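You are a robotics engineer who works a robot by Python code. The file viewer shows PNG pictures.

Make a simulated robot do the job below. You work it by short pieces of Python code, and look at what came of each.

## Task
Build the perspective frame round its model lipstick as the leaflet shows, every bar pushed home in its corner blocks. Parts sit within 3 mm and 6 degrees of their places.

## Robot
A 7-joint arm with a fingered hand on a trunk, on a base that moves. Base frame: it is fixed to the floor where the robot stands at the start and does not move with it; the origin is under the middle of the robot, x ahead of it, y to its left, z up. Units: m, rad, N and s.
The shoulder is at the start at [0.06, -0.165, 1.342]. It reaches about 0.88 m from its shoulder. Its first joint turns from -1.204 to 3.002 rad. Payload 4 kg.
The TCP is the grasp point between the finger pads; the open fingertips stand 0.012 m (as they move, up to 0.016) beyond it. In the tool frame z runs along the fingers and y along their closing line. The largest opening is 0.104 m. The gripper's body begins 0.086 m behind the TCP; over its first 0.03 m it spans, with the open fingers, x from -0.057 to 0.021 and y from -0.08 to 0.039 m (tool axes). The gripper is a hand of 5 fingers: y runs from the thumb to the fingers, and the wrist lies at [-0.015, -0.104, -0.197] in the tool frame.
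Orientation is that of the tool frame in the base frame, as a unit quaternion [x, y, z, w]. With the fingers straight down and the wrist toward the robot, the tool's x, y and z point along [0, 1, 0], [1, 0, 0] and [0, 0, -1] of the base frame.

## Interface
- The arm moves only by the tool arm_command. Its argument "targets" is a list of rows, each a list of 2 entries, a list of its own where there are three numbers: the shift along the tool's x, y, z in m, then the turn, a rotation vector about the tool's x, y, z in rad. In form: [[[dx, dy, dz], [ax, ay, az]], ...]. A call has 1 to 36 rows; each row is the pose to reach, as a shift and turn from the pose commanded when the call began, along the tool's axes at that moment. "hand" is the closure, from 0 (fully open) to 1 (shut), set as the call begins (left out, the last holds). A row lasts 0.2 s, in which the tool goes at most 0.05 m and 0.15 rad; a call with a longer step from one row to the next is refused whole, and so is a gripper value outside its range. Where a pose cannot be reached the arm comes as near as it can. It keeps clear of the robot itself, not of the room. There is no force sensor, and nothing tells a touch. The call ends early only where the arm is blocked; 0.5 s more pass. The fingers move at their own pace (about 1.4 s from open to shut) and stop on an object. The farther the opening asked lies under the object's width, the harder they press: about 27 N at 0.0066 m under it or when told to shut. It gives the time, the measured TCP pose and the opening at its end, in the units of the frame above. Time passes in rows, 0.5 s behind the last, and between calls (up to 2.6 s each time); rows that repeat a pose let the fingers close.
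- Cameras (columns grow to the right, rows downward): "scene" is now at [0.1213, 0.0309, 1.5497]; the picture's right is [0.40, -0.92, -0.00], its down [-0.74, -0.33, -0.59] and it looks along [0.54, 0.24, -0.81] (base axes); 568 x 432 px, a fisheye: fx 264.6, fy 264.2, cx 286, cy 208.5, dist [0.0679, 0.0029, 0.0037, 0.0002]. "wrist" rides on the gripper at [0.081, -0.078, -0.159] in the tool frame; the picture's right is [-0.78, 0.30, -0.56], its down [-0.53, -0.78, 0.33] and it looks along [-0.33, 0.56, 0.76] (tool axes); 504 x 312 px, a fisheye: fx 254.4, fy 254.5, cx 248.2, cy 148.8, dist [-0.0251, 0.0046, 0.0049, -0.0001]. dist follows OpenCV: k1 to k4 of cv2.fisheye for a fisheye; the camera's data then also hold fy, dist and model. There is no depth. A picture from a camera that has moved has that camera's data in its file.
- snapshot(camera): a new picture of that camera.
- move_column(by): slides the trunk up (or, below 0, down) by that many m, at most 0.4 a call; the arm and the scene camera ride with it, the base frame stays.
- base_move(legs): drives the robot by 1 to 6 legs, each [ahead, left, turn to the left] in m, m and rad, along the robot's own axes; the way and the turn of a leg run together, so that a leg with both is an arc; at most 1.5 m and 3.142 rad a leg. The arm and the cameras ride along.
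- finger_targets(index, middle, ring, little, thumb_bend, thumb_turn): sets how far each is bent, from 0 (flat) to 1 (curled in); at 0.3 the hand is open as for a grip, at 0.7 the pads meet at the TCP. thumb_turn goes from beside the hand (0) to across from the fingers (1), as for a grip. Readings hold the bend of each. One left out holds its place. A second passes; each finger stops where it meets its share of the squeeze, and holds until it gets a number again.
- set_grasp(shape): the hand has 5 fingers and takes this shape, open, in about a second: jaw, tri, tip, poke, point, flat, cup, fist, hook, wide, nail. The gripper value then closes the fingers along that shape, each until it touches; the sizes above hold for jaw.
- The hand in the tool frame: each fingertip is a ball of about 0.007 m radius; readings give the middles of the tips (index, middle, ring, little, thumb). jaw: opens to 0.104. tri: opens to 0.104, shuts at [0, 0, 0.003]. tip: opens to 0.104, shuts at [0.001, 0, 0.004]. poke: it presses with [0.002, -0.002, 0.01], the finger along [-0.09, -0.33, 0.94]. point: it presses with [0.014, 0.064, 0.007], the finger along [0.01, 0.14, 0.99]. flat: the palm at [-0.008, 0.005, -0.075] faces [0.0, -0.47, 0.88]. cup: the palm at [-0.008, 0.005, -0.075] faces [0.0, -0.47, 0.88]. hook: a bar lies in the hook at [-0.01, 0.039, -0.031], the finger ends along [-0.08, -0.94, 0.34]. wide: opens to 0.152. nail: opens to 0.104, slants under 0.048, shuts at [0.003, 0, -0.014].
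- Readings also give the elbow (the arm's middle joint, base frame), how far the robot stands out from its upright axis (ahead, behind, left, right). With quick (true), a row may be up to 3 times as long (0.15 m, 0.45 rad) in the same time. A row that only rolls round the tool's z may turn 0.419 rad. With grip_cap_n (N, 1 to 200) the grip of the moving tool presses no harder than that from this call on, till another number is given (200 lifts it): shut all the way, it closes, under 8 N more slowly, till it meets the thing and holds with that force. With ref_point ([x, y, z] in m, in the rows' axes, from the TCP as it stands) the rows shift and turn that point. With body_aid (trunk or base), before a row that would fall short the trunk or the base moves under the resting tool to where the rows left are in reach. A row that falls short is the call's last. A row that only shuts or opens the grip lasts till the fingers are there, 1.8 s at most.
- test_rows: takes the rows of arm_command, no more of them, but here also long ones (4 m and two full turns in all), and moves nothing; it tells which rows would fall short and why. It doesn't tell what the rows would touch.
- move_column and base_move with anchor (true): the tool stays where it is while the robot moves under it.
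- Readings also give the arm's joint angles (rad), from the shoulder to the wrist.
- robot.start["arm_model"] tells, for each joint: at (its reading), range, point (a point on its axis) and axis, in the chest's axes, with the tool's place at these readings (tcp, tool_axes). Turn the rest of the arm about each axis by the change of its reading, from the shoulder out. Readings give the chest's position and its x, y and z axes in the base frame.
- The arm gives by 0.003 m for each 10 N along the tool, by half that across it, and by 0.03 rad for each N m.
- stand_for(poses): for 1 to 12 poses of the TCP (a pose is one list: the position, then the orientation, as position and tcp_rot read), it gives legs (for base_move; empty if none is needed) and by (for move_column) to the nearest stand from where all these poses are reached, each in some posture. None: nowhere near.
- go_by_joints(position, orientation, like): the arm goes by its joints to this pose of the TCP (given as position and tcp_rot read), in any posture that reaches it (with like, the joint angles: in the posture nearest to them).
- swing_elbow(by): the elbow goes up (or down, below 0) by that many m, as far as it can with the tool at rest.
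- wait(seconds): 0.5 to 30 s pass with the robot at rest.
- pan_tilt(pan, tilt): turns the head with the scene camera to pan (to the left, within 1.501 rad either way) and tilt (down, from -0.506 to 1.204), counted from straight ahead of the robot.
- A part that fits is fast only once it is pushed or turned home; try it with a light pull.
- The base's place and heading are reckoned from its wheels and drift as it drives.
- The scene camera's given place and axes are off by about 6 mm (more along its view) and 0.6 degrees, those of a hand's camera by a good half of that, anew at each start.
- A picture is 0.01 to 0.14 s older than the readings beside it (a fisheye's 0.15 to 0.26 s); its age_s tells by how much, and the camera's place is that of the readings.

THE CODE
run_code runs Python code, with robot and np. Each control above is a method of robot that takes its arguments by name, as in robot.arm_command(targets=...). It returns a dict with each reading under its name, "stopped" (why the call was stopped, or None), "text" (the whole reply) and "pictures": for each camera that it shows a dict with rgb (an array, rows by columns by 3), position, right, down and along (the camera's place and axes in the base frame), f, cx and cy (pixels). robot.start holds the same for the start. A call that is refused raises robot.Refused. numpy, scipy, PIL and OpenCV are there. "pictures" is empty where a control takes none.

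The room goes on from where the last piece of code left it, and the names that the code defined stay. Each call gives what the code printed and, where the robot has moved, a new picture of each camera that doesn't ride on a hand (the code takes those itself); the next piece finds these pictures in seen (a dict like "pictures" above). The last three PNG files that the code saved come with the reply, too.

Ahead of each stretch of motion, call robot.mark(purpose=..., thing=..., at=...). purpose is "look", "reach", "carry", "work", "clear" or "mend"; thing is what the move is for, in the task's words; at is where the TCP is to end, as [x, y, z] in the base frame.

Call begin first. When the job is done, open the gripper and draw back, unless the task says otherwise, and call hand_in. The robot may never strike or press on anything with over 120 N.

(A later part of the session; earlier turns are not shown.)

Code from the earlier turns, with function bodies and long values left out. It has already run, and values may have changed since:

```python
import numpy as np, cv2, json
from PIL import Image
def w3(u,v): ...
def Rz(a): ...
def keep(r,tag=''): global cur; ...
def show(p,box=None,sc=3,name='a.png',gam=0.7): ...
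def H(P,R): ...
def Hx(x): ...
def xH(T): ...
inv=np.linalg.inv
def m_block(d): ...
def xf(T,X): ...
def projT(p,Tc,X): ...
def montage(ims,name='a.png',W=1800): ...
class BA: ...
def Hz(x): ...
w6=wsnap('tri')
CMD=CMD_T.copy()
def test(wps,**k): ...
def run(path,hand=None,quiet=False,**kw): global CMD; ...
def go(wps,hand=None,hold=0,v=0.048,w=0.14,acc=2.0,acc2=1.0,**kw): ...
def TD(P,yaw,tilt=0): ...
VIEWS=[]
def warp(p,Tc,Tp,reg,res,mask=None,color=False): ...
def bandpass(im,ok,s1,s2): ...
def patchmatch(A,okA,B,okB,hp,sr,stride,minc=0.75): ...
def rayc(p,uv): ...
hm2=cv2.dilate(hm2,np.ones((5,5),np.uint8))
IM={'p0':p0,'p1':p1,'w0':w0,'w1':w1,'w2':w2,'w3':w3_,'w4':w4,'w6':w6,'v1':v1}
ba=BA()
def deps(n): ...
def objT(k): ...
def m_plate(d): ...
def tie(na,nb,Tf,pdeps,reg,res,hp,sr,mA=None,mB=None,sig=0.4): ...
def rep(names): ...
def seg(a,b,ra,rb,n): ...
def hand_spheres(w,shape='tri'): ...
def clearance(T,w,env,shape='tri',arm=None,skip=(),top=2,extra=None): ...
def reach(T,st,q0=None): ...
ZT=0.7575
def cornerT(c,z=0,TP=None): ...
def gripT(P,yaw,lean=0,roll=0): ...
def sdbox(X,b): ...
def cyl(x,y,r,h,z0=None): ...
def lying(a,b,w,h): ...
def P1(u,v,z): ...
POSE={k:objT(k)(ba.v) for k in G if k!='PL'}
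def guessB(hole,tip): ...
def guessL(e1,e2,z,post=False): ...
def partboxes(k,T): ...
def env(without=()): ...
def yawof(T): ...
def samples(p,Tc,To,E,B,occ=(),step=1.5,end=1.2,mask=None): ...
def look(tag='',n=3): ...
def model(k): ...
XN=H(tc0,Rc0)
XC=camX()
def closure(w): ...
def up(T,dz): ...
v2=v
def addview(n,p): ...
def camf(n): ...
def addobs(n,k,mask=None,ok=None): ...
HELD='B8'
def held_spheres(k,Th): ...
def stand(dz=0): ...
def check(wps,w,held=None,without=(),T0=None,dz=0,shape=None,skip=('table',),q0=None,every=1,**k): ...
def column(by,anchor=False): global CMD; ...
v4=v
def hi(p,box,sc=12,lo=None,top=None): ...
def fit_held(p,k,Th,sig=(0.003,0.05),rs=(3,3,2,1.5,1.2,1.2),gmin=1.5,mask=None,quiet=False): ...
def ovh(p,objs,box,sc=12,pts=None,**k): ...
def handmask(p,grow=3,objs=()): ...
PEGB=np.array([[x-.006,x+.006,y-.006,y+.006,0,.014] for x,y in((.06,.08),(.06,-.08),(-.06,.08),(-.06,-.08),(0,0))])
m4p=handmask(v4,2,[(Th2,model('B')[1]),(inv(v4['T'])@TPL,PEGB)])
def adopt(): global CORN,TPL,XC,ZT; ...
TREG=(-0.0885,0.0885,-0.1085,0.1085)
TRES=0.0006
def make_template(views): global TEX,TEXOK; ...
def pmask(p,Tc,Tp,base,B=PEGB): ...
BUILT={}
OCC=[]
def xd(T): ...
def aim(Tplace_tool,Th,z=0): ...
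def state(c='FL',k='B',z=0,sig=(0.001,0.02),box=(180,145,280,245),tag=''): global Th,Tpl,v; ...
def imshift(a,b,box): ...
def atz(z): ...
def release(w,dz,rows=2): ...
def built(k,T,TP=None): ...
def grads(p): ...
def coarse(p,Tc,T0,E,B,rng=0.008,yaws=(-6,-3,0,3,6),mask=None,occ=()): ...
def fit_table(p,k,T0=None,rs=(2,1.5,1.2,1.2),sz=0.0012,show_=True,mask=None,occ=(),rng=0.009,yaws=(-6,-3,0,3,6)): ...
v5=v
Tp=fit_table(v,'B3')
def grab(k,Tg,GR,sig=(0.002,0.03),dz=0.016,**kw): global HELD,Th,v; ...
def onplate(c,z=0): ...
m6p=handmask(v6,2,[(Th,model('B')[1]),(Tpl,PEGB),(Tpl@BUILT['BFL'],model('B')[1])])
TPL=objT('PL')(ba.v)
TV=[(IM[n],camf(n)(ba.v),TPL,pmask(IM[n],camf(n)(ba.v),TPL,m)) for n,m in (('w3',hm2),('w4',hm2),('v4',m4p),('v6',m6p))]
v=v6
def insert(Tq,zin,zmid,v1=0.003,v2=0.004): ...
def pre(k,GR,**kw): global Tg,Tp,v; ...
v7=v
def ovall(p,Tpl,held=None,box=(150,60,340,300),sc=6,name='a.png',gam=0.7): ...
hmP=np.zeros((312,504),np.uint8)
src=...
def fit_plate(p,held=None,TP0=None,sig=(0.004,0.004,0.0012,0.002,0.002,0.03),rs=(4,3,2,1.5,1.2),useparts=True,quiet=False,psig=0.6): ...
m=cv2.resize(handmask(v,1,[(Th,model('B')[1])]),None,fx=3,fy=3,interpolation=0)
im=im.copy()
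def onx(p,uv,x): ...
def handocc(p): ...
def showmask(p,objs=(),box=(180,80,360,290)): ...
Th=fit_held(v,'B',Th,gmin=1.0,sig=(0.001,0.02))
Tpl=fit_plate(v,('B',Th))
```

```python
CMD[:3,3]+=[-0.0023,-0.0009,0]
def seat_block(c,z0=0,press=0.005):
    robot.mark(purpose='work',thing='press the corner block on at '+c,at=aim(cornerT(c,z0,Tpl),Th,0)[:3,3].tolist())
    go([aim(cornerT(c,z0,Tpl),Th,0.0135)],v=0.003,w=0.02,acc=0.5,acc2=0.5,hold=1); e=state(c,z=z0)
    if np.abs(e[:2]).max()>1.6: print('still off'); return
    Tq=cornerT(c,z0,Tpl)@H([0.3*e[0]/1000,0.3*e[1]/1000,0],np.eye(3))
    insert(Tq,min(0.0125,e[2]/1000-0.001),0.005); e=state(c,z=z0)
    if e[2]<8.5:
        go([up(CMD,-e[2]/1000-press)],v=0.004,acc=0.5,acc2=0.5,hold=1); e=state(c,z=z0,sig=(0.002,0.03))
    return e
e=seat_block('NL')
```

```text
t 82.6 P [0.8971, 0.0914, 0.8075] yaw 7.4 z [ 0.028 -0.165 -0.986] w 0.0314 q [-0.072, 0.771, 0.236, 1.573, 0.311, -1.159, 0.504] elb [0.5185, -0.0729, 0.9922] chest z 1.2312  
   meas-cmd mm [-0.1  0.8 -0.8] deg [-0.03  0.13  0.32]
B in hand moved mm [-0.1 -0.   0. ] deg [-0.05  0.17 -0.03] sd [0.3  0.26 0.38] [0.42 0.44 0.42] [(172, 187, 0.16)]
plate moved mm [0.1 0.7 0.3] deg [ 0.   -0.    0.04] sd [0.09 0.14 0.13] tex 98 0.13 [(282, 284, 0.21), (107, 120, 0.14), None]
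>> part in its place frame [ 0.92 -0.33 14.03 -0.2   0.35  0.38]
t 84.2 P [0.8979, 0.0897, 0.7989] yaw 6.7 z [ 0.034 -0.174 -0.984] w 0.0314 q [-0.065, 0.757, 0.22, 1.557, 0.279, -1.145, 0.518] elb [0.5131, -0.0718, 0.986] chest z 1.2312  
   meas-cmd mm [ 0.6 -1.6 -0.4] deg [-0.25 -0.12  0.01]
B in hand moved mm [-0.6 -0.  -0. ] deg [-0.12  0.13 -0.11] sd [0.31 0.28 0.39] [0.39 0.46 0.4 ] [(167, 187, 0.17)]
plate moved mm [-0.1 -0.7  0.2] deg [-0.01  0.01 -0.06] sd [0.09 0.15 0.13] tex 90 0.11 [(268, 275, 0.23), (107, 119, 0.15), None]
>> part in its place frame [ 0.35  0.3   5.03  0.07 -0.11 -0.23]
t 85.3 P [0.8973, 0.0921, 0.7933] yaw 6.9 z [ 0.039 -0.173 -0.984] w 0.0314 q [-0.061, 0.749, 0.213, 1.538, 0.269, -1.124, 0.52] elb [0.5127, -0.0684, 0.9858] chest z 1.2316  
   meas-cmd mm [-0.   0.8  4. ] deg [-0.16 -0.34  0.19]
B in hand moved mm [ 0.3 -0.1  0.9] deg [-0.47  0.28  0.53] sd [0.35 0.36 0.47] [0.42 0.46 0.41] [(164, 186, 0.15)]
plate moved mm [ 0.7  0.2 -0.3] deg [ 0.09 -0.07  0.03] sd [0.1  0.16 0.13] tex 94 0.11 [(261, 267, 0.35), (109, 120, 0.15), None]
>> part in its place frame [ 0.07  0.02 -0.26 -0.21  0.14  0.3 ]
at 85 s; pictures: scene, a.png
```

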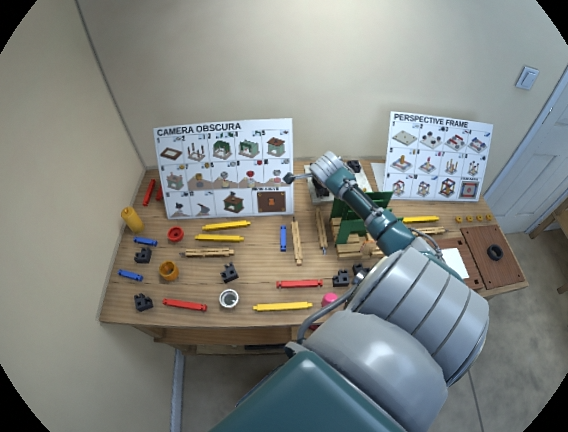

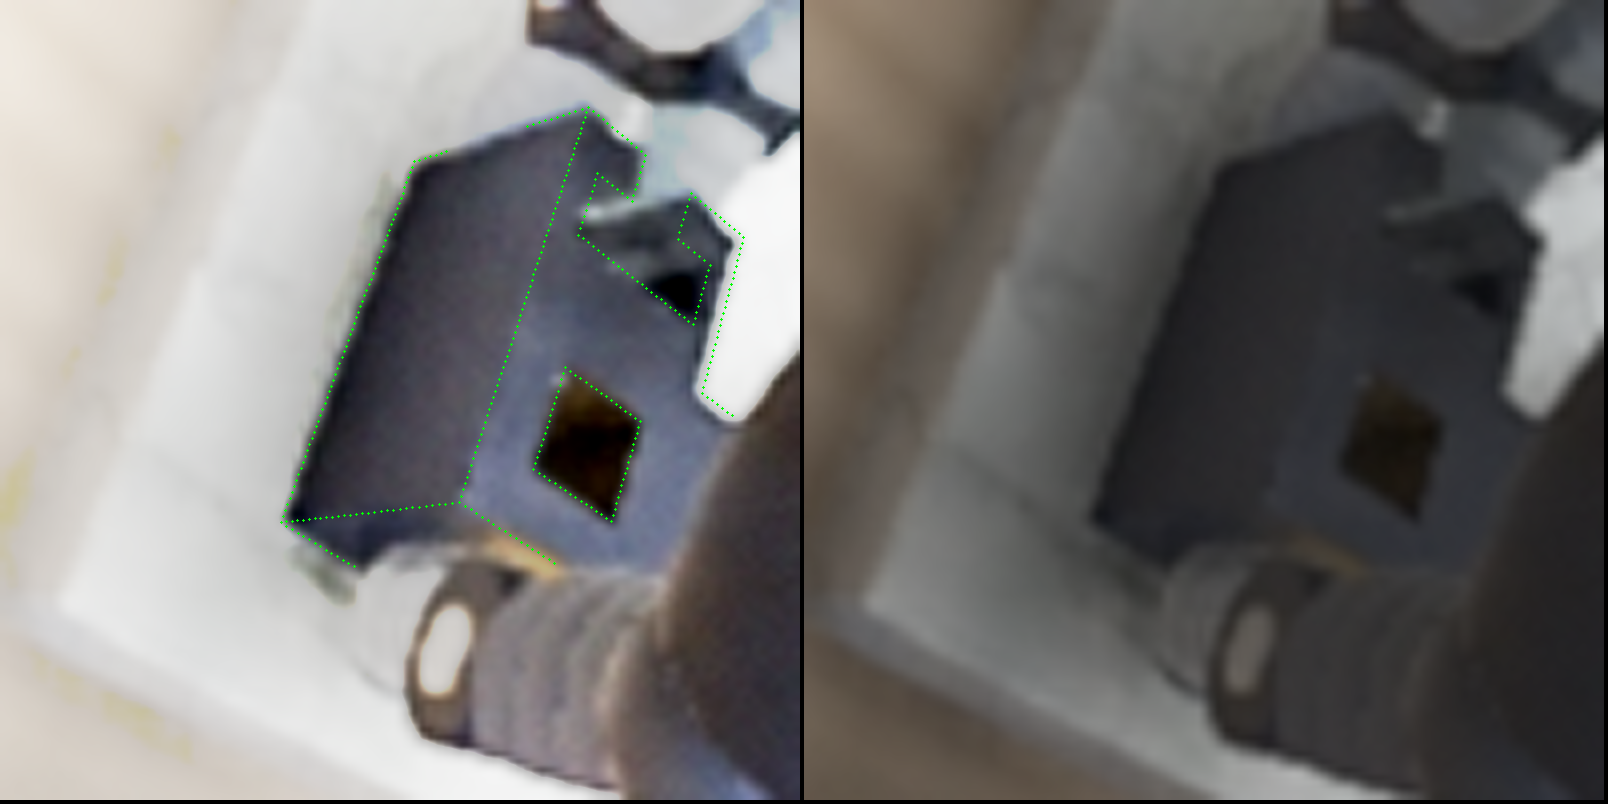

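```python
robot.mark(purpose='clear',thing='corner block on the near left peg',at=up(CMD,0.05)[:3,3].tolist())
release(0.052,0.005)
built('BNL',cornerT('NL',0,np.eye(4))@Hz([0.0002,0.0001,0,0.002]))
for lean in (6,9,12):
    GR=gripT([0.009,0,0.019],0,lean); T=cornerT('NR')@GR; q,ep,er,pts,m=reach(T,stand()); print(lean,clearance(T,0.052,env(),arm=pts,skip=('table','plate'),top=4),clearance(POSE['B4']@GR,0.052,env(['B4']),skip=('table',),top=3))
GR=gripT([0.009,0,0.020],0,10); Tg=POSE['B4']@GR
wps=[(up(CMD,0.05),0.035),up(CMD,0.15)@H([-0.02,0,0],np.eye(3)),H([0.77,0.11,0.955],CMD[:3,:3]),H([0.66,0.27,0.90],Tg[:3,:3]),up(Tg,0.07),(up(Tg,0.033),0.025)]
q=check(wps,0.052)
robot.mark(purpose='reach',thing='corner block for the near right peg',at=Tg[:3,3].tolist())
if test(wps):
    go(wps,hold=1); pre('B4',GR)
```

```text
t 87.1 P [0.8974, 0.091, 0.7933] yaw 6.9 z [ 0.034 -0.174 -0.984] w 0.053 q [-0.065, 0.75, 0.216, 1.545, 0.272, -1.131, 0.518] elb [0.515, -0.0686, 0.9837] chest z 1.2308  
   meas-cmd mm [ 0.1 -0.3 -1. ] deg [-0.25 -0.11  0.17]
6 [(14, 'PF', 'curled'), (25, 'BFRb', 'finger'), (29, 'green', 'wrist'), (40, 'BFRa', 'finger')] [(6, 'wp1', 'tip'), (13, 'lensA', 'tip'), (51, 'Y2a', 'finger')]
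9 [(15, 'PF', 'curled'), (25, 'BFRb', 'finger'), (28, 'green', 'wrist'), (40, 'BFRa', 'finger')] [(6, 'wp1', 'tip'), (12, 'lensA', 'tip'), (52, 'Y2a', 'finger')]
12 [(17, 'PF', 'curled'), (24, 'BFRb', 'finger'), (28, 'green', 'wrist'), (40, 'BFRa', 'finger')] [(7, 'wp1', 'tip'), (11, 'lensA', 'tip'), (52, 'Y2a', 'finger')]
0:4 BNLa/tip | 1:8 BNLa/tip | 2:37 BNLa/tip | 3:47 green/tip | 4:61 green/tip | 5:56 green/tip | 6:53 green/tip | 7:62 green/tip | 8:78 green/tip | 9:94 green/curled | 10:121 green/curled | 11:126 U3a/tip | 12:107 wp1/tip | 13:77 B4a/tip | 14:52 B4a/tip | 15:32 B4a/tip | 16:21 B4a/tip | 17:18 B4a/tip | joint margin 0.14 [ 0.1   0.56 -0.62  2.14 -0.12 -1.63  0.93]
18 rows: ok
t 91.1 P [0.6046, 0.3493, 0.8104] yaw 29.2 z [ 0.083 -0.155 -0.985] w 0.053 q [0.033, 0.469, -0.52, 2.136, -0.173, -1.609, 0.806] elb [0.4658, 0.0093, 0.9253] chest z 1.2318  
   meas-cmd mm [ 0.4 -0.7 -0.6] deg [-0.19  0.09  0.16]
B4 moved [-0.3  0.9 -0.3 -0.   0.1 -0.1] sd [0.25 0.12 0.35] [(257, 266, 0.13)]
to go [  0.2   1.1 -31.8   0.2  -0.1  -0.3]
at 91 s; pictures: scene, a.png, b.png
```

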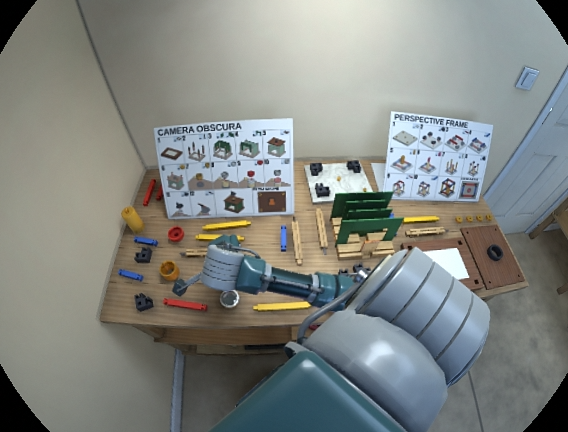

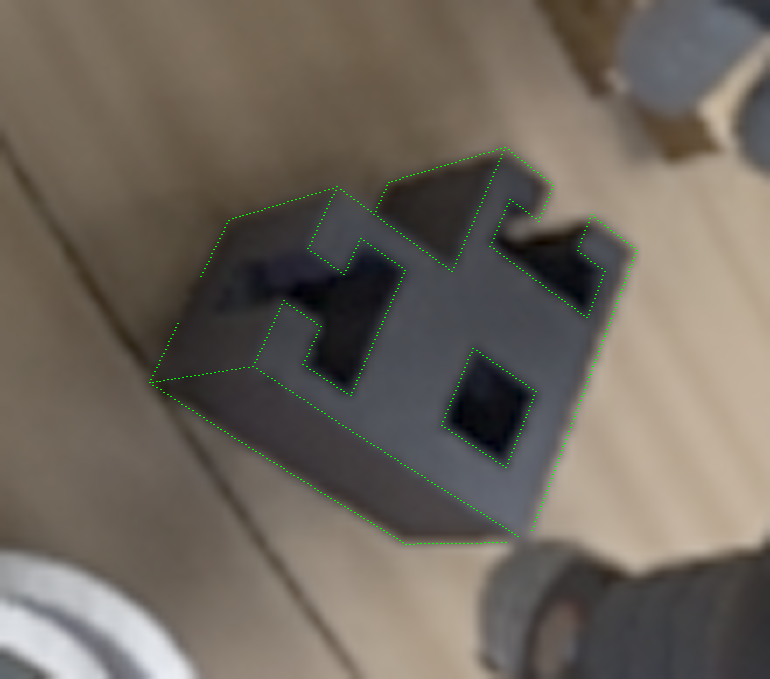

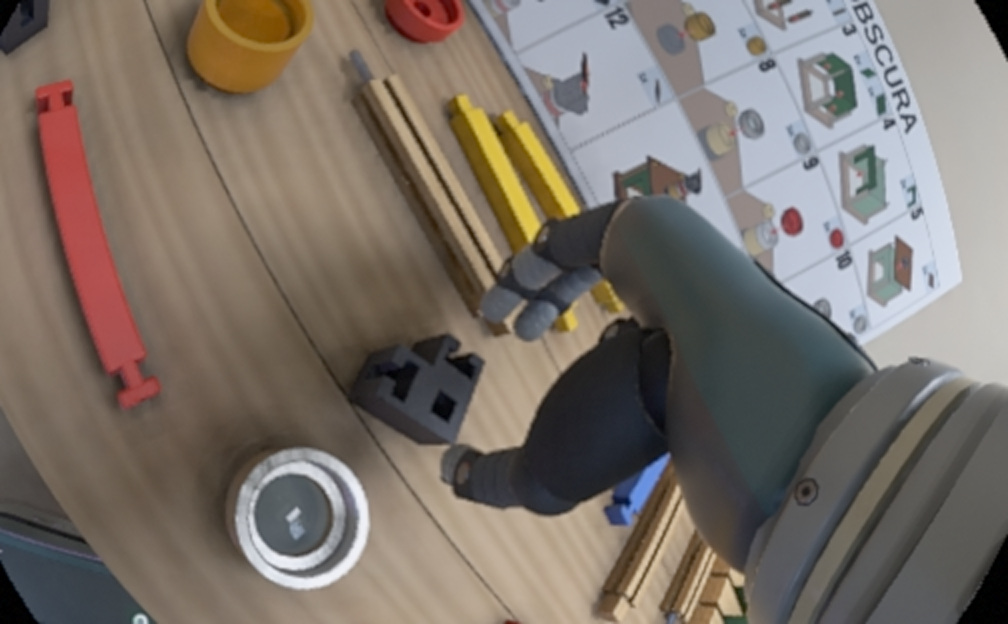

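```python
v8=v
fit_table(v8,'R1',show_=False)
grab('B4',Tg,GR)
Tgt=cornerT('NR')@inv(Th)
wps=[(up(CMD,0.04),0.025),H([0.68,0.22,0.93],Tgt[:3,:3]),H([0.80,0.03,0.96],Tgt[:3,:3]),up(Tgt,0.16)@H([0.015,0,0],np.eye(3)),up(Tgt,0.07),(up(Tgt,0.019),0.025)]
q=check(wps,0.04,('B',Th)); ok=test(wps); check([Tgt],0.052,T0=up(Tgt,0.02),q0=q,skip=('table','plate'))
```

```text
R1 moved [-1.8  0.2  1.1 -0.  -0.   0. ] sd [0.05 0.09 0.22] [(353, 353, 0.14)]
6 rows: ok
t 92.5 P [0.6033, 0.3519, 0.7784] yaw 28.7 z [ 0.079 -0.156 -0.985] w 0.053 q [0.007, 0.454, -0.536, 2.054, -0.208, -1.524, 0.841] elb [0.4602, 0.0082, 0.9209] chest z 1.2318  
   meas-cmd mm [-1.1  0.8 -0.8] deg [-0.37  0.26 -0.1 ]
t 93.6 P [0.6036, 0.3519, 0.7787] yaw 28.5 z [ 0.082 -0.155 -0.985] w 0.0381 q [0.007, 0.454, -0.534, 2.054, -0.208, -1.524, 0.841] elb [0.4602, 0.0082, 0.9209] chest z 1.2318  
   meas-cmd mm [-0.8  0.8 -0.5] deg [-0.33  0.09 -0.24]
[[0.0093, 0.0252, 0.0034], [-0.0094, 0.0246, 0.0032], [-0.0256, -0.0071, -0.0551], [-0.0357, -0.0075, -0.0631], [0.0, -0.0265, 0.0026]]
B4 moved [-0.  -1.8  0.4  0.   0.   0.8] sd [0.36 0.16 0.39] [(229, 259, 0.15)]
grip vs plan [-1.52 -0.91 -0.14 -0.14  0.04 -0.79]
0:12 wp1/tip | 1:19 wp1/tip | 2:33 wp1/tip | 3:53 wp1/tip | 4:85 wp1/held | 5:102 mirror/upper | 6:102 mirror/upper | 7:107 green/curled | 8:84 green/held | 9:54 green/held | 10:42 green/held | 11:46 green/held | 12:49 green/held | 13:63 green/held | 14:77 green/tip | 15:56 PF/curled | 16:34 PF/curled | 17:21 PF/curled | 18:17 PF/curled | 19:17 PF/curled | 20:17 PF/curled | joint margin 0.08 [-0.24  0.79  0.63  1.37  0.55 -1.01  0.09]
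21 rows: ok
0:17 PF/curled | 1:17 PF/curled | 2:17 PF/curled | 3:17 PF/curled | joint margin 0.91 [-0.21  0.76  0.61  1.33  0.52 -0.97  0.07]
at 94 s; pictures: scene, a.png
```

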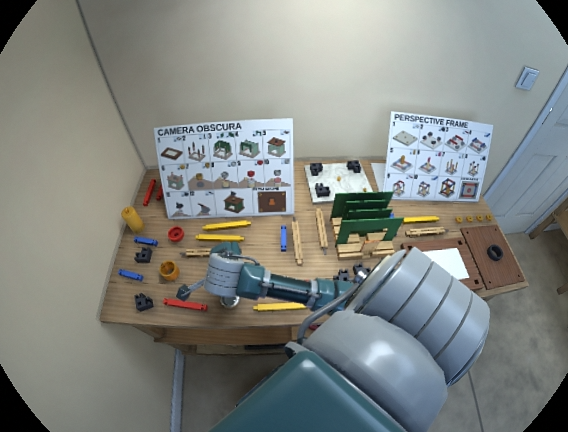

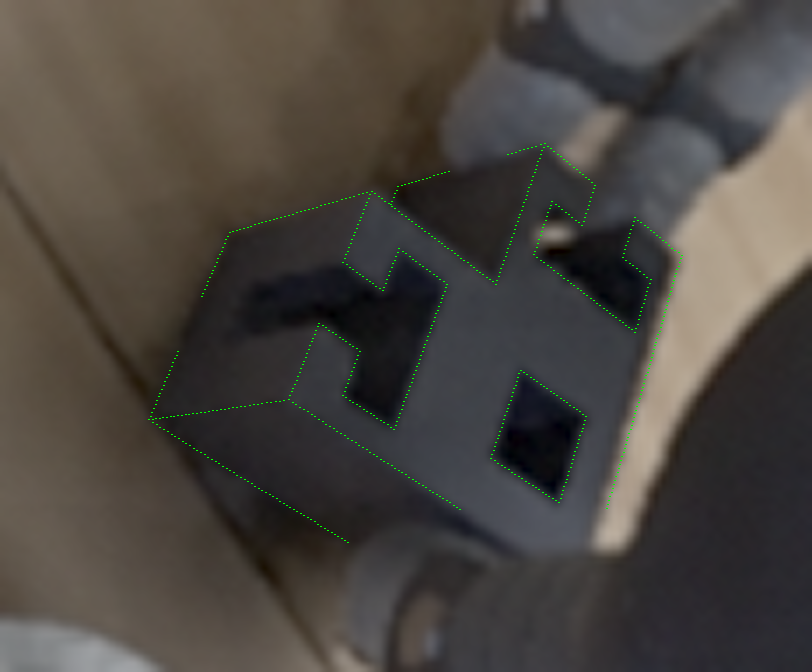

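```python
robot.mark(purpose='carry',thing='corner block to the near right peg',at=Tgt[:3,3].tolist())
go(wps,hold=1); print(cur['fingertips'])
e=state('NR',sig=(0.002,0.03)); show(v,name='b.png',sc=2); v9=v; Th9=Th.copy(); Tpl9=Tpl.copy()
```

```text
t 98.4 P [0.9188, -0.0676, 0.8135] yaw 6.8 z [ 0.022 -0.176 -0.984] w 0.0321 q [-0.236, 0.785, 0.628, 1.382, 0.536, -1.025, 0.086] elb [0.4938, -0.1098, 1.0019] chest z 1.2297  
   meas-cmd mm [-0.4 -1.2 -1.5] deg [-0.2  -0.06  0.06]
[[0.0078, 0.0236, 0.0039], [-0.0091, 0.0257, 0.004], [-0.0249, -0.0048, -0.065], [-0.0371, -0.0048, -0.0711], [-0.0002, -0.026, 0.0031]]
B in hand moved mm [ 1.3 -0.3  0. ] deg [ 0.04  0.54 -0.3 ] sd [0.2  0.22 0.3 ] [0.27 0.24 0.18] [(246, 259, 0.15)]
plate moved mm [0.1 0.6 0.3] deg [-0.11 -0.04 -0.02] sd [0.07 0.03 0.09] tex 704 0.09 [(324, 324, 0.22), (117, 128, 0.21), (162, 175, 0.17), (332, 333, 0.37)]
>> part in its place frame [ 0.12 -2.4  17.35  0.    0.62 -0.31]
at 98 s; pictures: scene, a.png, b.png
```

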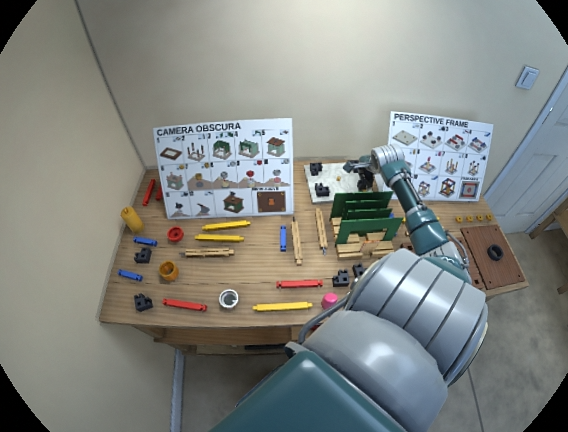

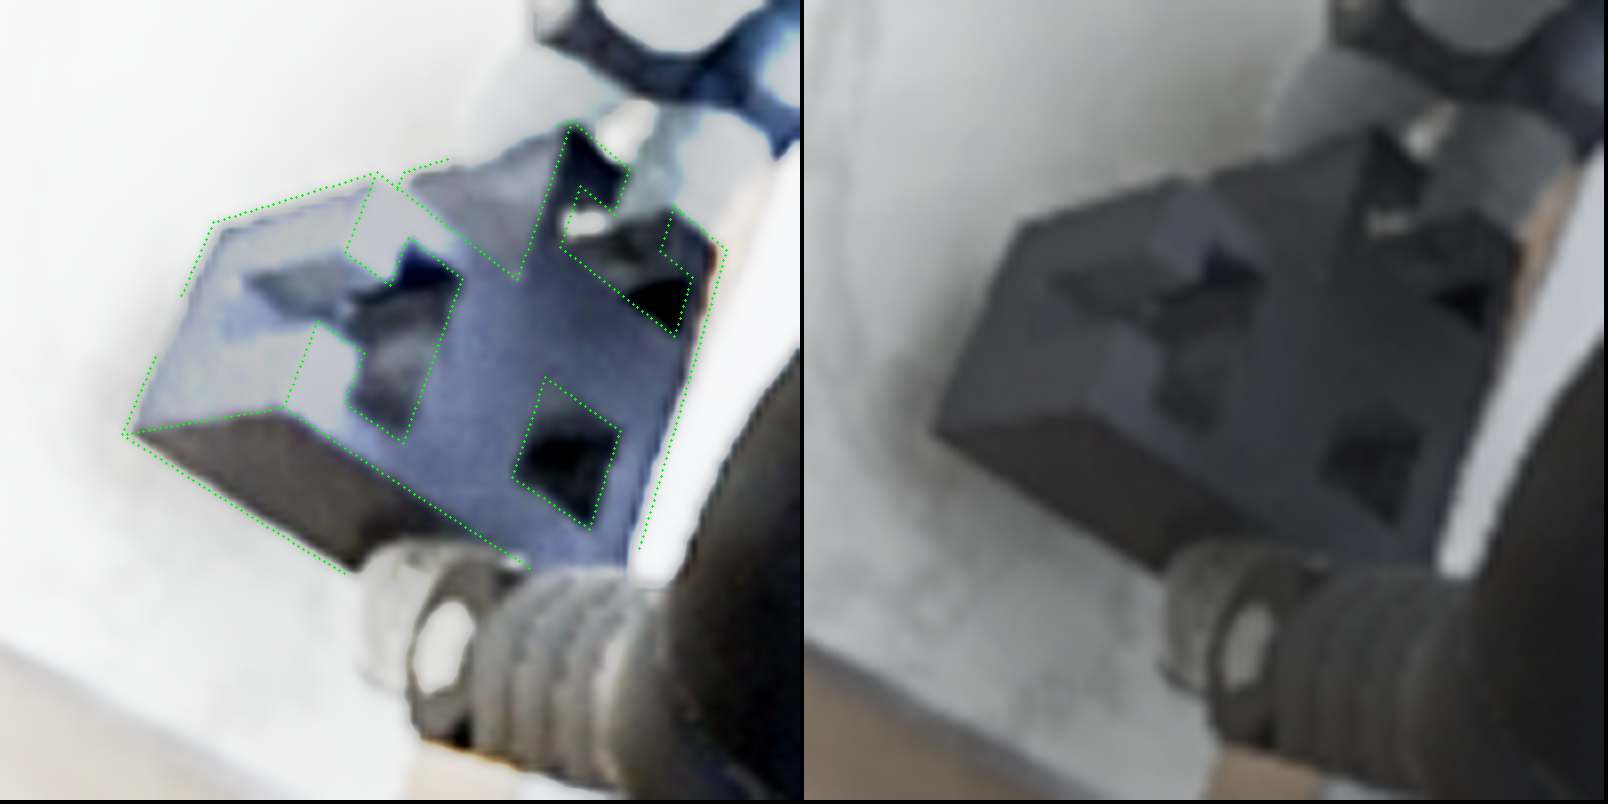

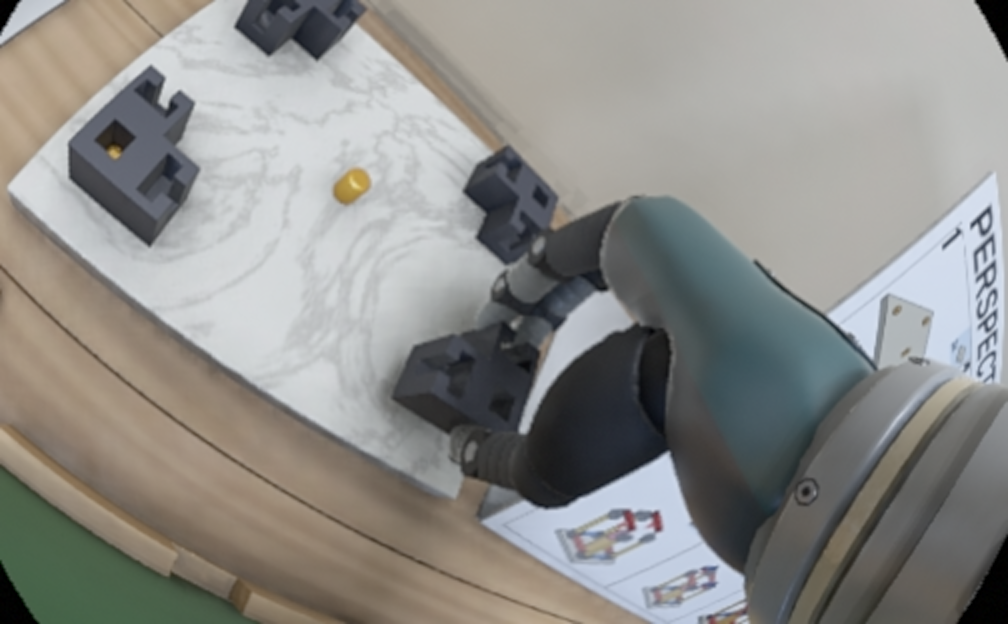

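```python
e=seat_block('NR')
```

```text
t 99.3 P [0.9189, -0.0668, 0.8091] yaw 7.2 z [ 0.035 -0.174 -0.984] w 0.0322 q [-0.237, 0.771, 0.625, 1.386, 0.527, -1.0, 0.084] elb [0.4916, -0.1109, 0.9996] chest z 1.2297  
   meas-cmd mm [ 0.3 -2.7 -2.1] deg [-0.16 -0.14  0.14]
B in hand moved mm [-0.  -0.1 -0.1] deg [-0.83 -0.11  0.08] sd [0.19 0.21 0.29] [0.27 0.25 0.2 ] [(244, 254, 0.17)]
plate moved mm [-0.1  0.1 -0.1] deg [-0.19 -0.25  0.47] sd [0.07 0.03 0.09] tex 679 0.09 [(327, 327, 0.22), (120, 130, 0.18), (151, 160, 0.21), (339, 341, 0.34)]
>> part in its place frame [ 0.21  0.61 13.31 -0.78  0.   -0.25]
t 100.4 P [0.9183, -0.0662, 0.8018] yaw 7.1 z [ 0.032 -0.159 -0.987] w 0.0322 q [-0.232, 0.766, 0.623, 1.365, 0.541, -0.979, 0.072] elb [0.4907, -0.1103, 0.9963] chest z 1.2297  
   meas-cmd mm [-0.2 -1.5 -1.1] deg [-0.04 -0.11 -0.2 ]
B in hand moved mm [-0.1 -0.2  0. ] deg [-0.61  0.    0.04] sd [0.19 0.2  0.29] [0.26 0.24 0.2 ] [(241, 252, 0.16)]
plate moved mm [ 0.6  1.  -1.4] deg [-0.13  0.05 -0.04] sd [0.07 0.03 0.09] tex 682 0.09 [(327, 327, 0.23), (93, 104, 0.18), (152, 162, 0.19), (347, 348, 0.35)]
>> part in its place frame [ 0.14 -0.46  6.43 -0.56 -0.28  0.25]
t 101.7 P [0.9191, -0.0643, 0.797] yaw 7.2 z [ 0.037 -0.16  -0.986] w 0.0322 q [-0.223, 0.759, 0.613, 1.344, 0.538, -0.958, 0.066] elb [0.4904, -0.103, 0.994] chest z 1.2323  
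   meas-cmd mm [0.6 0.4 5.5] deg [-0.11 -0.35 -0.1 ]
B in hand moved mm [-0.2 -0.5  0.7] deg [0.78 0.75 0.47] sd [0.22 0.22 0.31] [0.27 0.25 0.2 ] [(239, 253, 0.14)]
plate moved mm [1.  1.  0.8] deg [-0.16  0.04  0.  ] sd [0.07 0.03 0.09] tex 664 0.09 [(328, 328, 0.28), (69, 77, 0.22), (155, 163, 0.17), (362, 363, 0.39)]
>> part in its place frame [ 0.21 -0.53 -0.53  0.16  0.24  0.75]
at 102 s; pictures: scene, a.png
```

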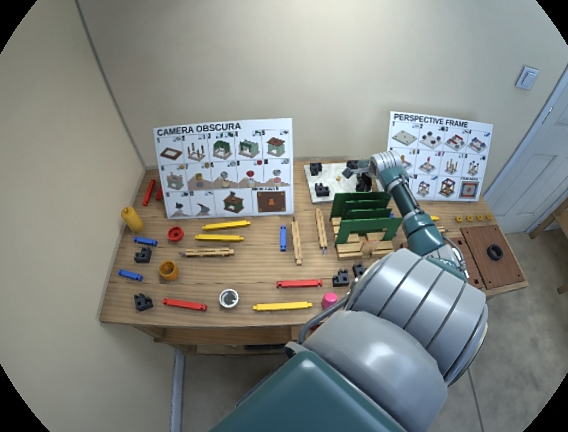

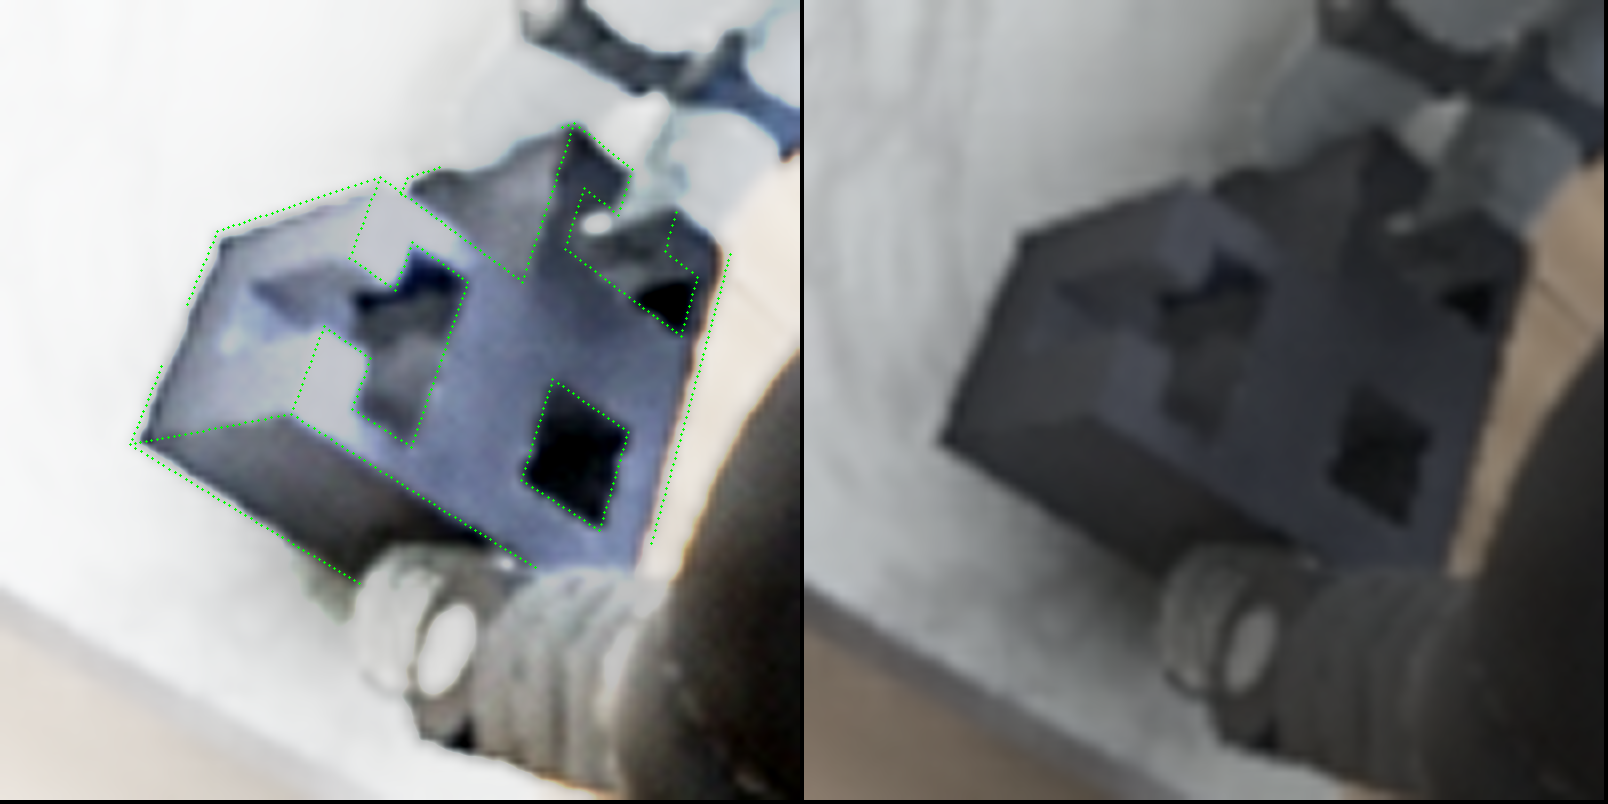

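```python
robot.mark(purpose='clear',thing='corner block on the near right peg',at=up(CMD,0.05)[:3,3].tolist())
release(0.052,0.006)
built('BNR',cornerT('NR',0,np.eye(4))@Hz([0.0002,-0.0004,0,0.012]))
ba.add('oBFR',[-0.0003,-0.0005,0,0.009],[0.0005,0.0005,0.0002,0.03]); ba.add('oBNL',[0,0,0,0],[0.0005,0.0005,0.0002,0.03]); ba.add('oBNR',[0.0002,-0.0004,0,0.012],[0.0005,0.0005,0.0002,0.03])
def addplateview(n,p,held,Tpl_,corners,ties):
    addview(n,p); ho=[] if held is None else [(held[1],model(held[0])[1])]; m=handmask(p,1,ho)
    for c in corners: ba.edge(p,deps(n)+['oPL','zt','dP','dB','oB'+c],camf(n),onplate(c),lambda v:m_block(v['dB']),mask=m,gmin=2)
    ba.edge(p,deps(n)+['oPL','zt','dP'],camf(n),objT('PL'),lambda v:m_plate(v['dP']),mask=m,sel=list(range(4)),occ=lambda v:[(onplate(c)(v),model('B')[1]) for c in corners],sig=0.5)
    ba.v['c'+n][:]=xH(inv(p['T']@XN)@objT('PL')(ba.v)@inv(Tpl_)@XC@inv(Hx(ba.v['Xw'])))
    mp=handmask(p,1,ho+[(Tpl_,PEGB)]+[(Tpl_@BUILT['B'+c],model('B')[1]) for c in corners]); MP[n]=mp
    for nb in ties: tie(n,nb,objT('PL'),['oPL','zt','dP'],(-0.089,0.089,-0.109,0.109),0.0007,12,5,mp,MP[nb])
MP={'w3':hm2,'w4':hm2,'v4':m4p,'v6':m6p}
addplateview('v9',v9,('B',Th9),Tpl9,['FL','FR','NL'],['w4','v4','v6'])
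addview('v8',v8); addobs('v8','R1_'); addview('v7',v7); addobs('v7','Y1'); addobs('v7','Y2')
ba.solve(rs=(2,1.5,1.2)); print(ba.stats()[-7:])
rep(['Xw','cv9','zt','dB','dR','dY','dP','oPL','oBFL','oBFR','oBNL','bias'])
for k,c,leans in (('R2','far',(0,-8)),('R1','near',(0,-8,-12))):
    for lean in leans:
        T=POSE[k]@gripT([0,0,0.013],90,lean); q,ep,er,pts,m=reach(up(T,0.03),stand()); print(k,lean,yawof(T),q.round(2),ep,clearance(T,0.03,env([k]),arm=pts,skip=('table',),top=2))
        T=TPL@H([0.06 if c=='far' else -0.06,0,0.0095],Rz(-90))@gripT([0,0,0.013],90,lean); q,ep,er,pts,m=reach(T,stand()); print('  ->',yawof(T),q.round(2),ep,clearance(T,0.03,env(),arm=pts,skip=('table',),top=3))
```

```text
t 102.8 P [0.918, -0.064, 0.7963] yaw 7.3 z [ 0.031 -0.158 -0.987] w 0.0523 q [-0.229, 0.759, 0.616, 1.356, 0.538, -0.969, 0.072] elb [0.4899, -0.1043, 0.9971] chest z 1.2315  
   meas-cmd mm [-0.5  0.7 -1.2] deg [ 0.04 -0.01 -0.05]
v9 w4 170
v9 v4 77
v9 v6 153
[(119, 125, 0.14), (166, 175, 0.11), (333, 335, 0.08), (323, 323, 0.23), (353, 355, 0.14), (265, 267, 0.12), (310, 311, 0.1)]
Xw [-1.1  3.1 -0.3] [-0.14 -0.14  0.13] [0.6 0.5 1. ]
cv9 [0.3 0.2 0. ] [-0.03 -0.03 -0.01] [0.3 0.4 0.3]
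zt [0.7578] [0.0011]
dB [11.87 29.93 17.57 24.56  8.45  3.47  5.28 25.48] [0.03 0.05 0.04 0.05 0.03 0.04 0.03 0.08]
dR [61.43  7.79  5.02  7.41  2.73  7.78 14.97] [0.1  0.04 0.08 0.08 0.06 0.06 0.19]
dY [64.49  7.76 11.82  4.47] [0.16 0.03 0.13 0.06]
dP [ 89.72 109.62  18.29  59.95  79.99   4.84  12.02] [0.13 0.14 0.4  0.1  0.1  0.04 0.2 ]
oPL [0.9586 0.0176 0.1316] [0.0006 0.0006 0.0014]
oBFL [-0.0005 -0.0001  0.0001  0.0044] [0.0001 0.0001 0.0002 0.002 ]
oBFR [-0.0001 -0.0007 -0.      0.0013] [0.0002 0.0002 0.0002 0.0047]
oBNL [-0.0004 -0.0001  0.0001 -0.0005] [0.0001 0.0001 0.0002 0.0021]
bias [0.0743] [0.0126]
R2 0 2.450970141726199 [-0.69  0.2   0.11  2.43 -0.25 -1.3   0.85] 0.0 [(7, 'wp2', 'finger'), (15, 'Y3a', 'tip')]
  -> 7.588360477343741 [ 0.34  0.85  0.26  0.83  0.66 -0.87 -0.03] 1.3597399555105182e-16 [(12, 'BFRa', 'curled'), (14, 'plate', 'tip'), (22, 'BFRb', 'curled')]
R2 -8 2.450970141726199 [-0.73  0.03  0.27  2.43 -0.07 -1.12  0.68] 1.2412670766236366e-16 [(7, 'wp2', 'finger'), (15, 'Y3a', 'tip')]
  -> 7.588360477343741 [ 0.36  0.85  0.31  0.74  0.83 -0.87 -0.16] 1.2412670766236366e-16 [(5, 'BFRa', 'curled'), (13, 'plate', 'tip'), (16, 'BFRb', 'curled')]
R1 0 -3.4181593887484 [ 0.04 -0.18 -0.56  1.81 -0.79 -1.75  1.19] 8.121767085755589e-17 [(36, 'orange', 'finger'), (42, 'lensA', 'curled')]
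  -> 7.588360477343741 [-0.2   0.69  0.59  1.47  0.59 -1.04  0.15] 1.6653345369377348e-16 [(12, 'BNRb', 'curled'), (14, 'plate', 'tip'), (21, 'green', 'wrist')]
R1 -8 -3.4181593887484 [-0.02 -0.12 -0.58  1.9  -0.73 -1.66  1.28] 1.2625402787769775e-16 [(38, 'lensA', 'curled'), (39, 'orange', 'finger')]
  -> 7.588360477343741 [-0.2   0.69  0.65  1.41  0.76 -1.01  0.08] 2.2887833992611187e-16 [(5, 'BNRb', 'curled'), (13, 'plate', 'tip'), (16, 'BNRa', 'curled')]
R1 -12 -3.4181593887484 [-0.05 -0.09 -0.58  1.93 -0.7  -1.6   1.34] 3.469446951953614e-18 [(35, 'lensA', 'curled'), (41, 'orange', 'finger')]
  -> 7.588360477343741 [-0.2   0.69  0.68  1.38  0.85 -1.    0.03] 1.7554167342883506e-16 [(2, 'BNRb', 'curled'), (12, 'plate', 'tip'), (13, 'BNRa', 'curled')]
at 103 s; pictures: scene
```

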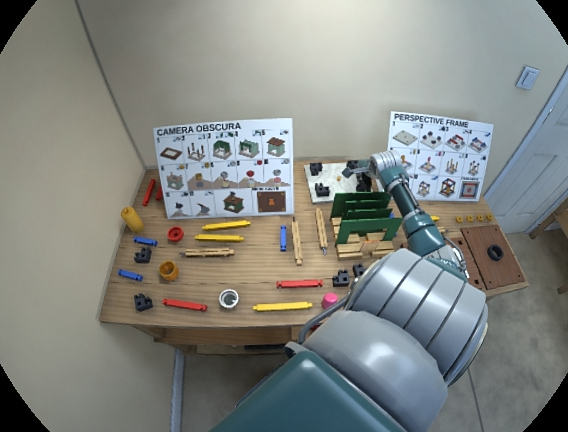

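```python
adopt(); TPL=objT('PL')(ba.v)
for c in ('FL','FR','NL'): built('B'+c,inv(TPL)@onplate(c)(ba.v))
TV.append((v9,camf('v9')(ba.v),TPL,pmask(v9,camf('v9')(ba.v),TPL,MP['v9'])))
TV=[(IM[n],camf(n)(ba.v),TPL,pmask(IM[n],camf(n)(ba.v),TPL,MP[n])) for n in MP]; make_template(TV)
POSE['R1']=objT('R1_')(ba.v); POSE['R2']=objT('R2')(ba.v)
GR=gripT([0,0,0.013],90,0); Tg=POSE['R1']@GR
wps=[(up(CMD,0.05),0.035),up(CMD,0.16)@H([0.02,0,0],np.eye(3)),TD([0.77,0.10,0.96],15,0),TD([0.63,0.33,0.88],15,0),up(Tg,0.06),(up(Tg,0.03),0.025)]
q=check(wps,0.045)
robot.mark(purpose='reach',thing='red bar for the far side',at=Tg[:3,3].tolist())
if test(wps):
    go(wps[:2],acc2=0) if False else None
    go(wps,hold=1); pre('R1',GR)
```

```text
0:0 BNRa/tip | 1:8 BNRa/tip | 2:24 PF/curled | 3:42 PF/curled | 4:67 PF/curled | 5:75 green/tip | 6:62 green/tip | 7:56 green/tip | 8:56 green/tip | 9:62 green/tip | 10:75 green/curled | 11:89 green/curled | 12:115 mirror/upper | 13:104 mirror/upper | 14:100 mirror/upper | 15:77 pink/upper | 16:53 pink/upper | 17:46 pink/upper | 18:60 R1a/tip | 19:47 R1a/tip | 20:35 R1a/tip | 21:26 R1a/tip | 22:24 R1a/tip | joint margin 0.06 [ 0.13 -0.06 -0.69  1.82 -0.64 -1.86  1.32]
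23 rows: ok
t 108.1 P [0.4998, 0.4682, 0.7997] yaw -3.1 z [ 0.001 -0.004 -1.   ] w 0.0528 q [0.154, -0.019, -0.723, 1.817, -0.593, -1.88, 1.351] elb [0.3793, 0.1546, 0.8981] chest z 1.2329  
   meas-cmd mm [ 0.2  0.1 -1.1] deg [-0.25 -0.07  0.36]
R1 moved [ 0.8  0.6 -0.5  0.   0.   0. ] sd [0.46 0.18 1.  ] [(225, 226, 0.2)]
to go [  1.1   0.5 -29.1   0.2   0.1  -0.3]
at 108 s; pictures: scene, a.png, b.png
```

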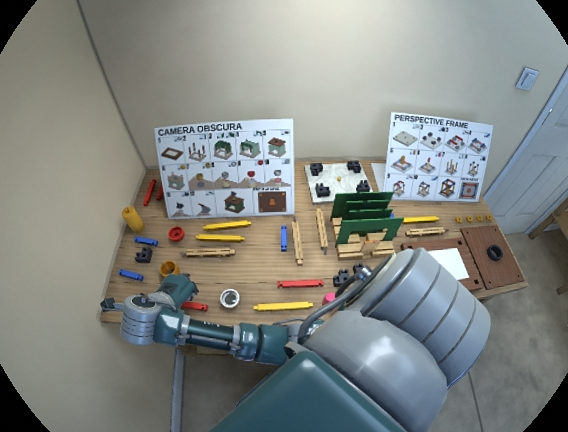

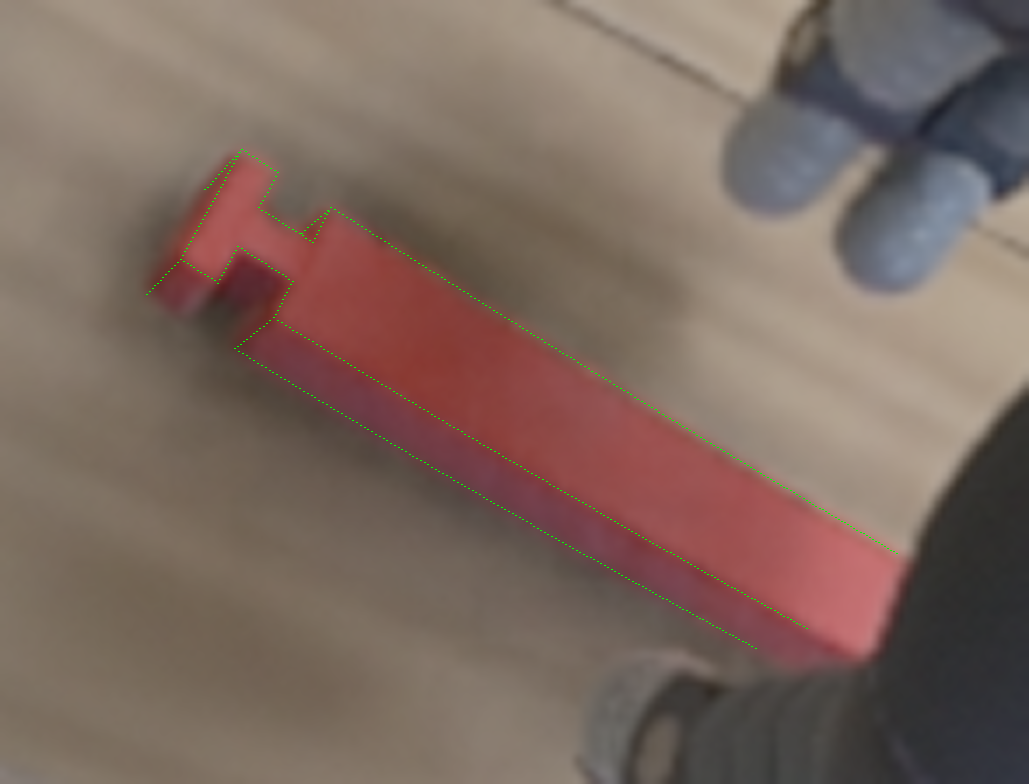

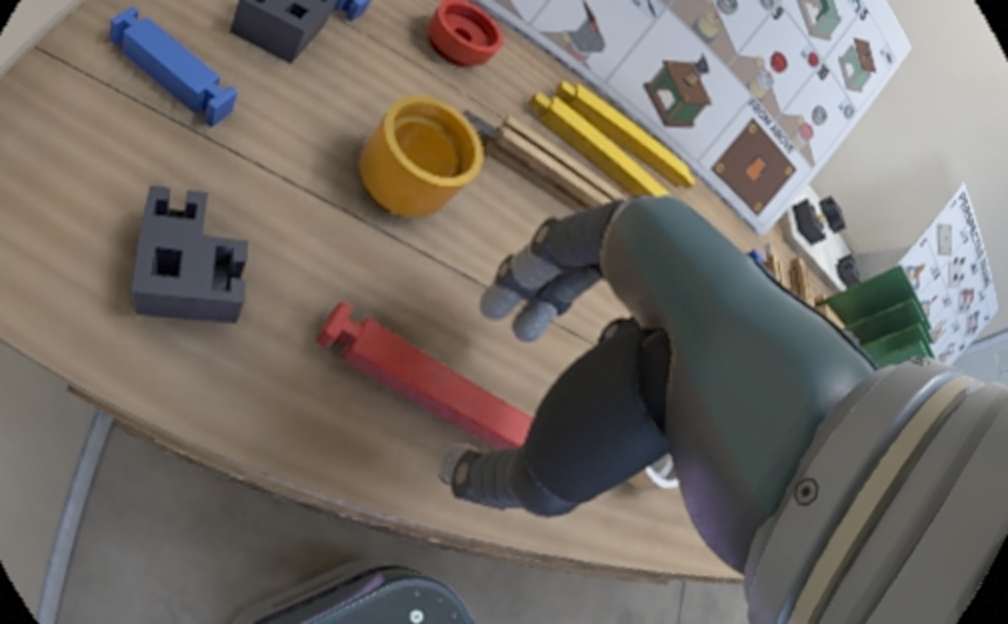

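```python
v10=v
for k in ('B2','U2'):
    fit_table(v10,k,show_=False,rng=0.012,yaws=np.arange(-9,10,3)); POSE[k]=v10['seen'][k].copy(); POSE[k][2,3]=ZT
def grab(k,Tg,GR,dz=0.016,w=None,hold=3,rng=0.004,**kw):
    global v,Th,HELD
    wp=[(up(Tg,dz),0.012),(Tg,0.012)]
    if not test(wp): raise Exception('reach')
    go(wp,acc=1,acc2=1,hand=None if w is None else closure(w))
    run([CMD]*hold,hand=1.0,**kw); print(cur['fingertips'])
    v=look('grip '+k,n=5); Th=fit_table(v,k,T0=v['T']@inv(GR),rng=rng,yaws=(-4,-2,0,2,4),sz=0.0008); print('grip vs plan',xd(Th@GR)); HELD=k; POSE.pop(k); return Th
GR=gripT([0,0,0.0122],90,0); Tg=CMD@Tp@GR
grab('R1',Tg,GR,w=0.032,hold=6); Th_table=Th.copy(); v11=v
show(v,(120,90,290,240),8,'b.png');
```

```text
B2 moved [-0.9  0.3  1.1 -0.   0.  -0.1] sd [0.14 0.09 0.31] [(287, 287, 0.15)]
U2 moved [ 4.5  1.8  1.2  0.1  0.  -2.4] sd [0.35 0.26 0.44] [(171, 173, 0.11)]
6 rows: ok
t 109.5 P [0.5012, 0.4683, 0.7717] yaw -3.6 z [ 0.002  0.004 -1.   ] w 0.0329 q [0.127, -0.014, -0.714, 1.752, -0.592, -1.796, 1.401] elb [0.374, 0.1442, 0.8994] chest z 1.2329  
   meas-cmd mm [ 0.5 -0.3  0.8] deg [-0.01 -0.18  0.13]
t 111.2 P [0.4981, 0.4688, 0.773] yaw -3.4 z [-0.004  0.007 -1.   ] w 0.0056 q [0.127, -0.014, -0.712, 1.754, -0.586, -1.798, 1.4] elb [0.3725, 0.1462, 0.8981] chest z 1.2328  
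   meas-cmd mm [-2.6  0.2  2.1] deg [0.16 0.14 0.29]
[[0.0073, 0.0083, 0.0036], [-0.0131, 0.0083, 0.0036], [-0.0242, -0.0077, -0.0588], [-0.0354, -0.0088, -0.0656], [-0.0005, -0.0169, 0.0025]]
R1 moved [-3.4 -0.  -0.2  0.   0.   1.1] sd [0.36 0.14 0.68] [(178, 185, 0.2)]
grip vs plan [-0.24 -3.38  0.22  0.01  0.01 -1.11]
at 111 s; pictures: scene, a.png, b.png
```

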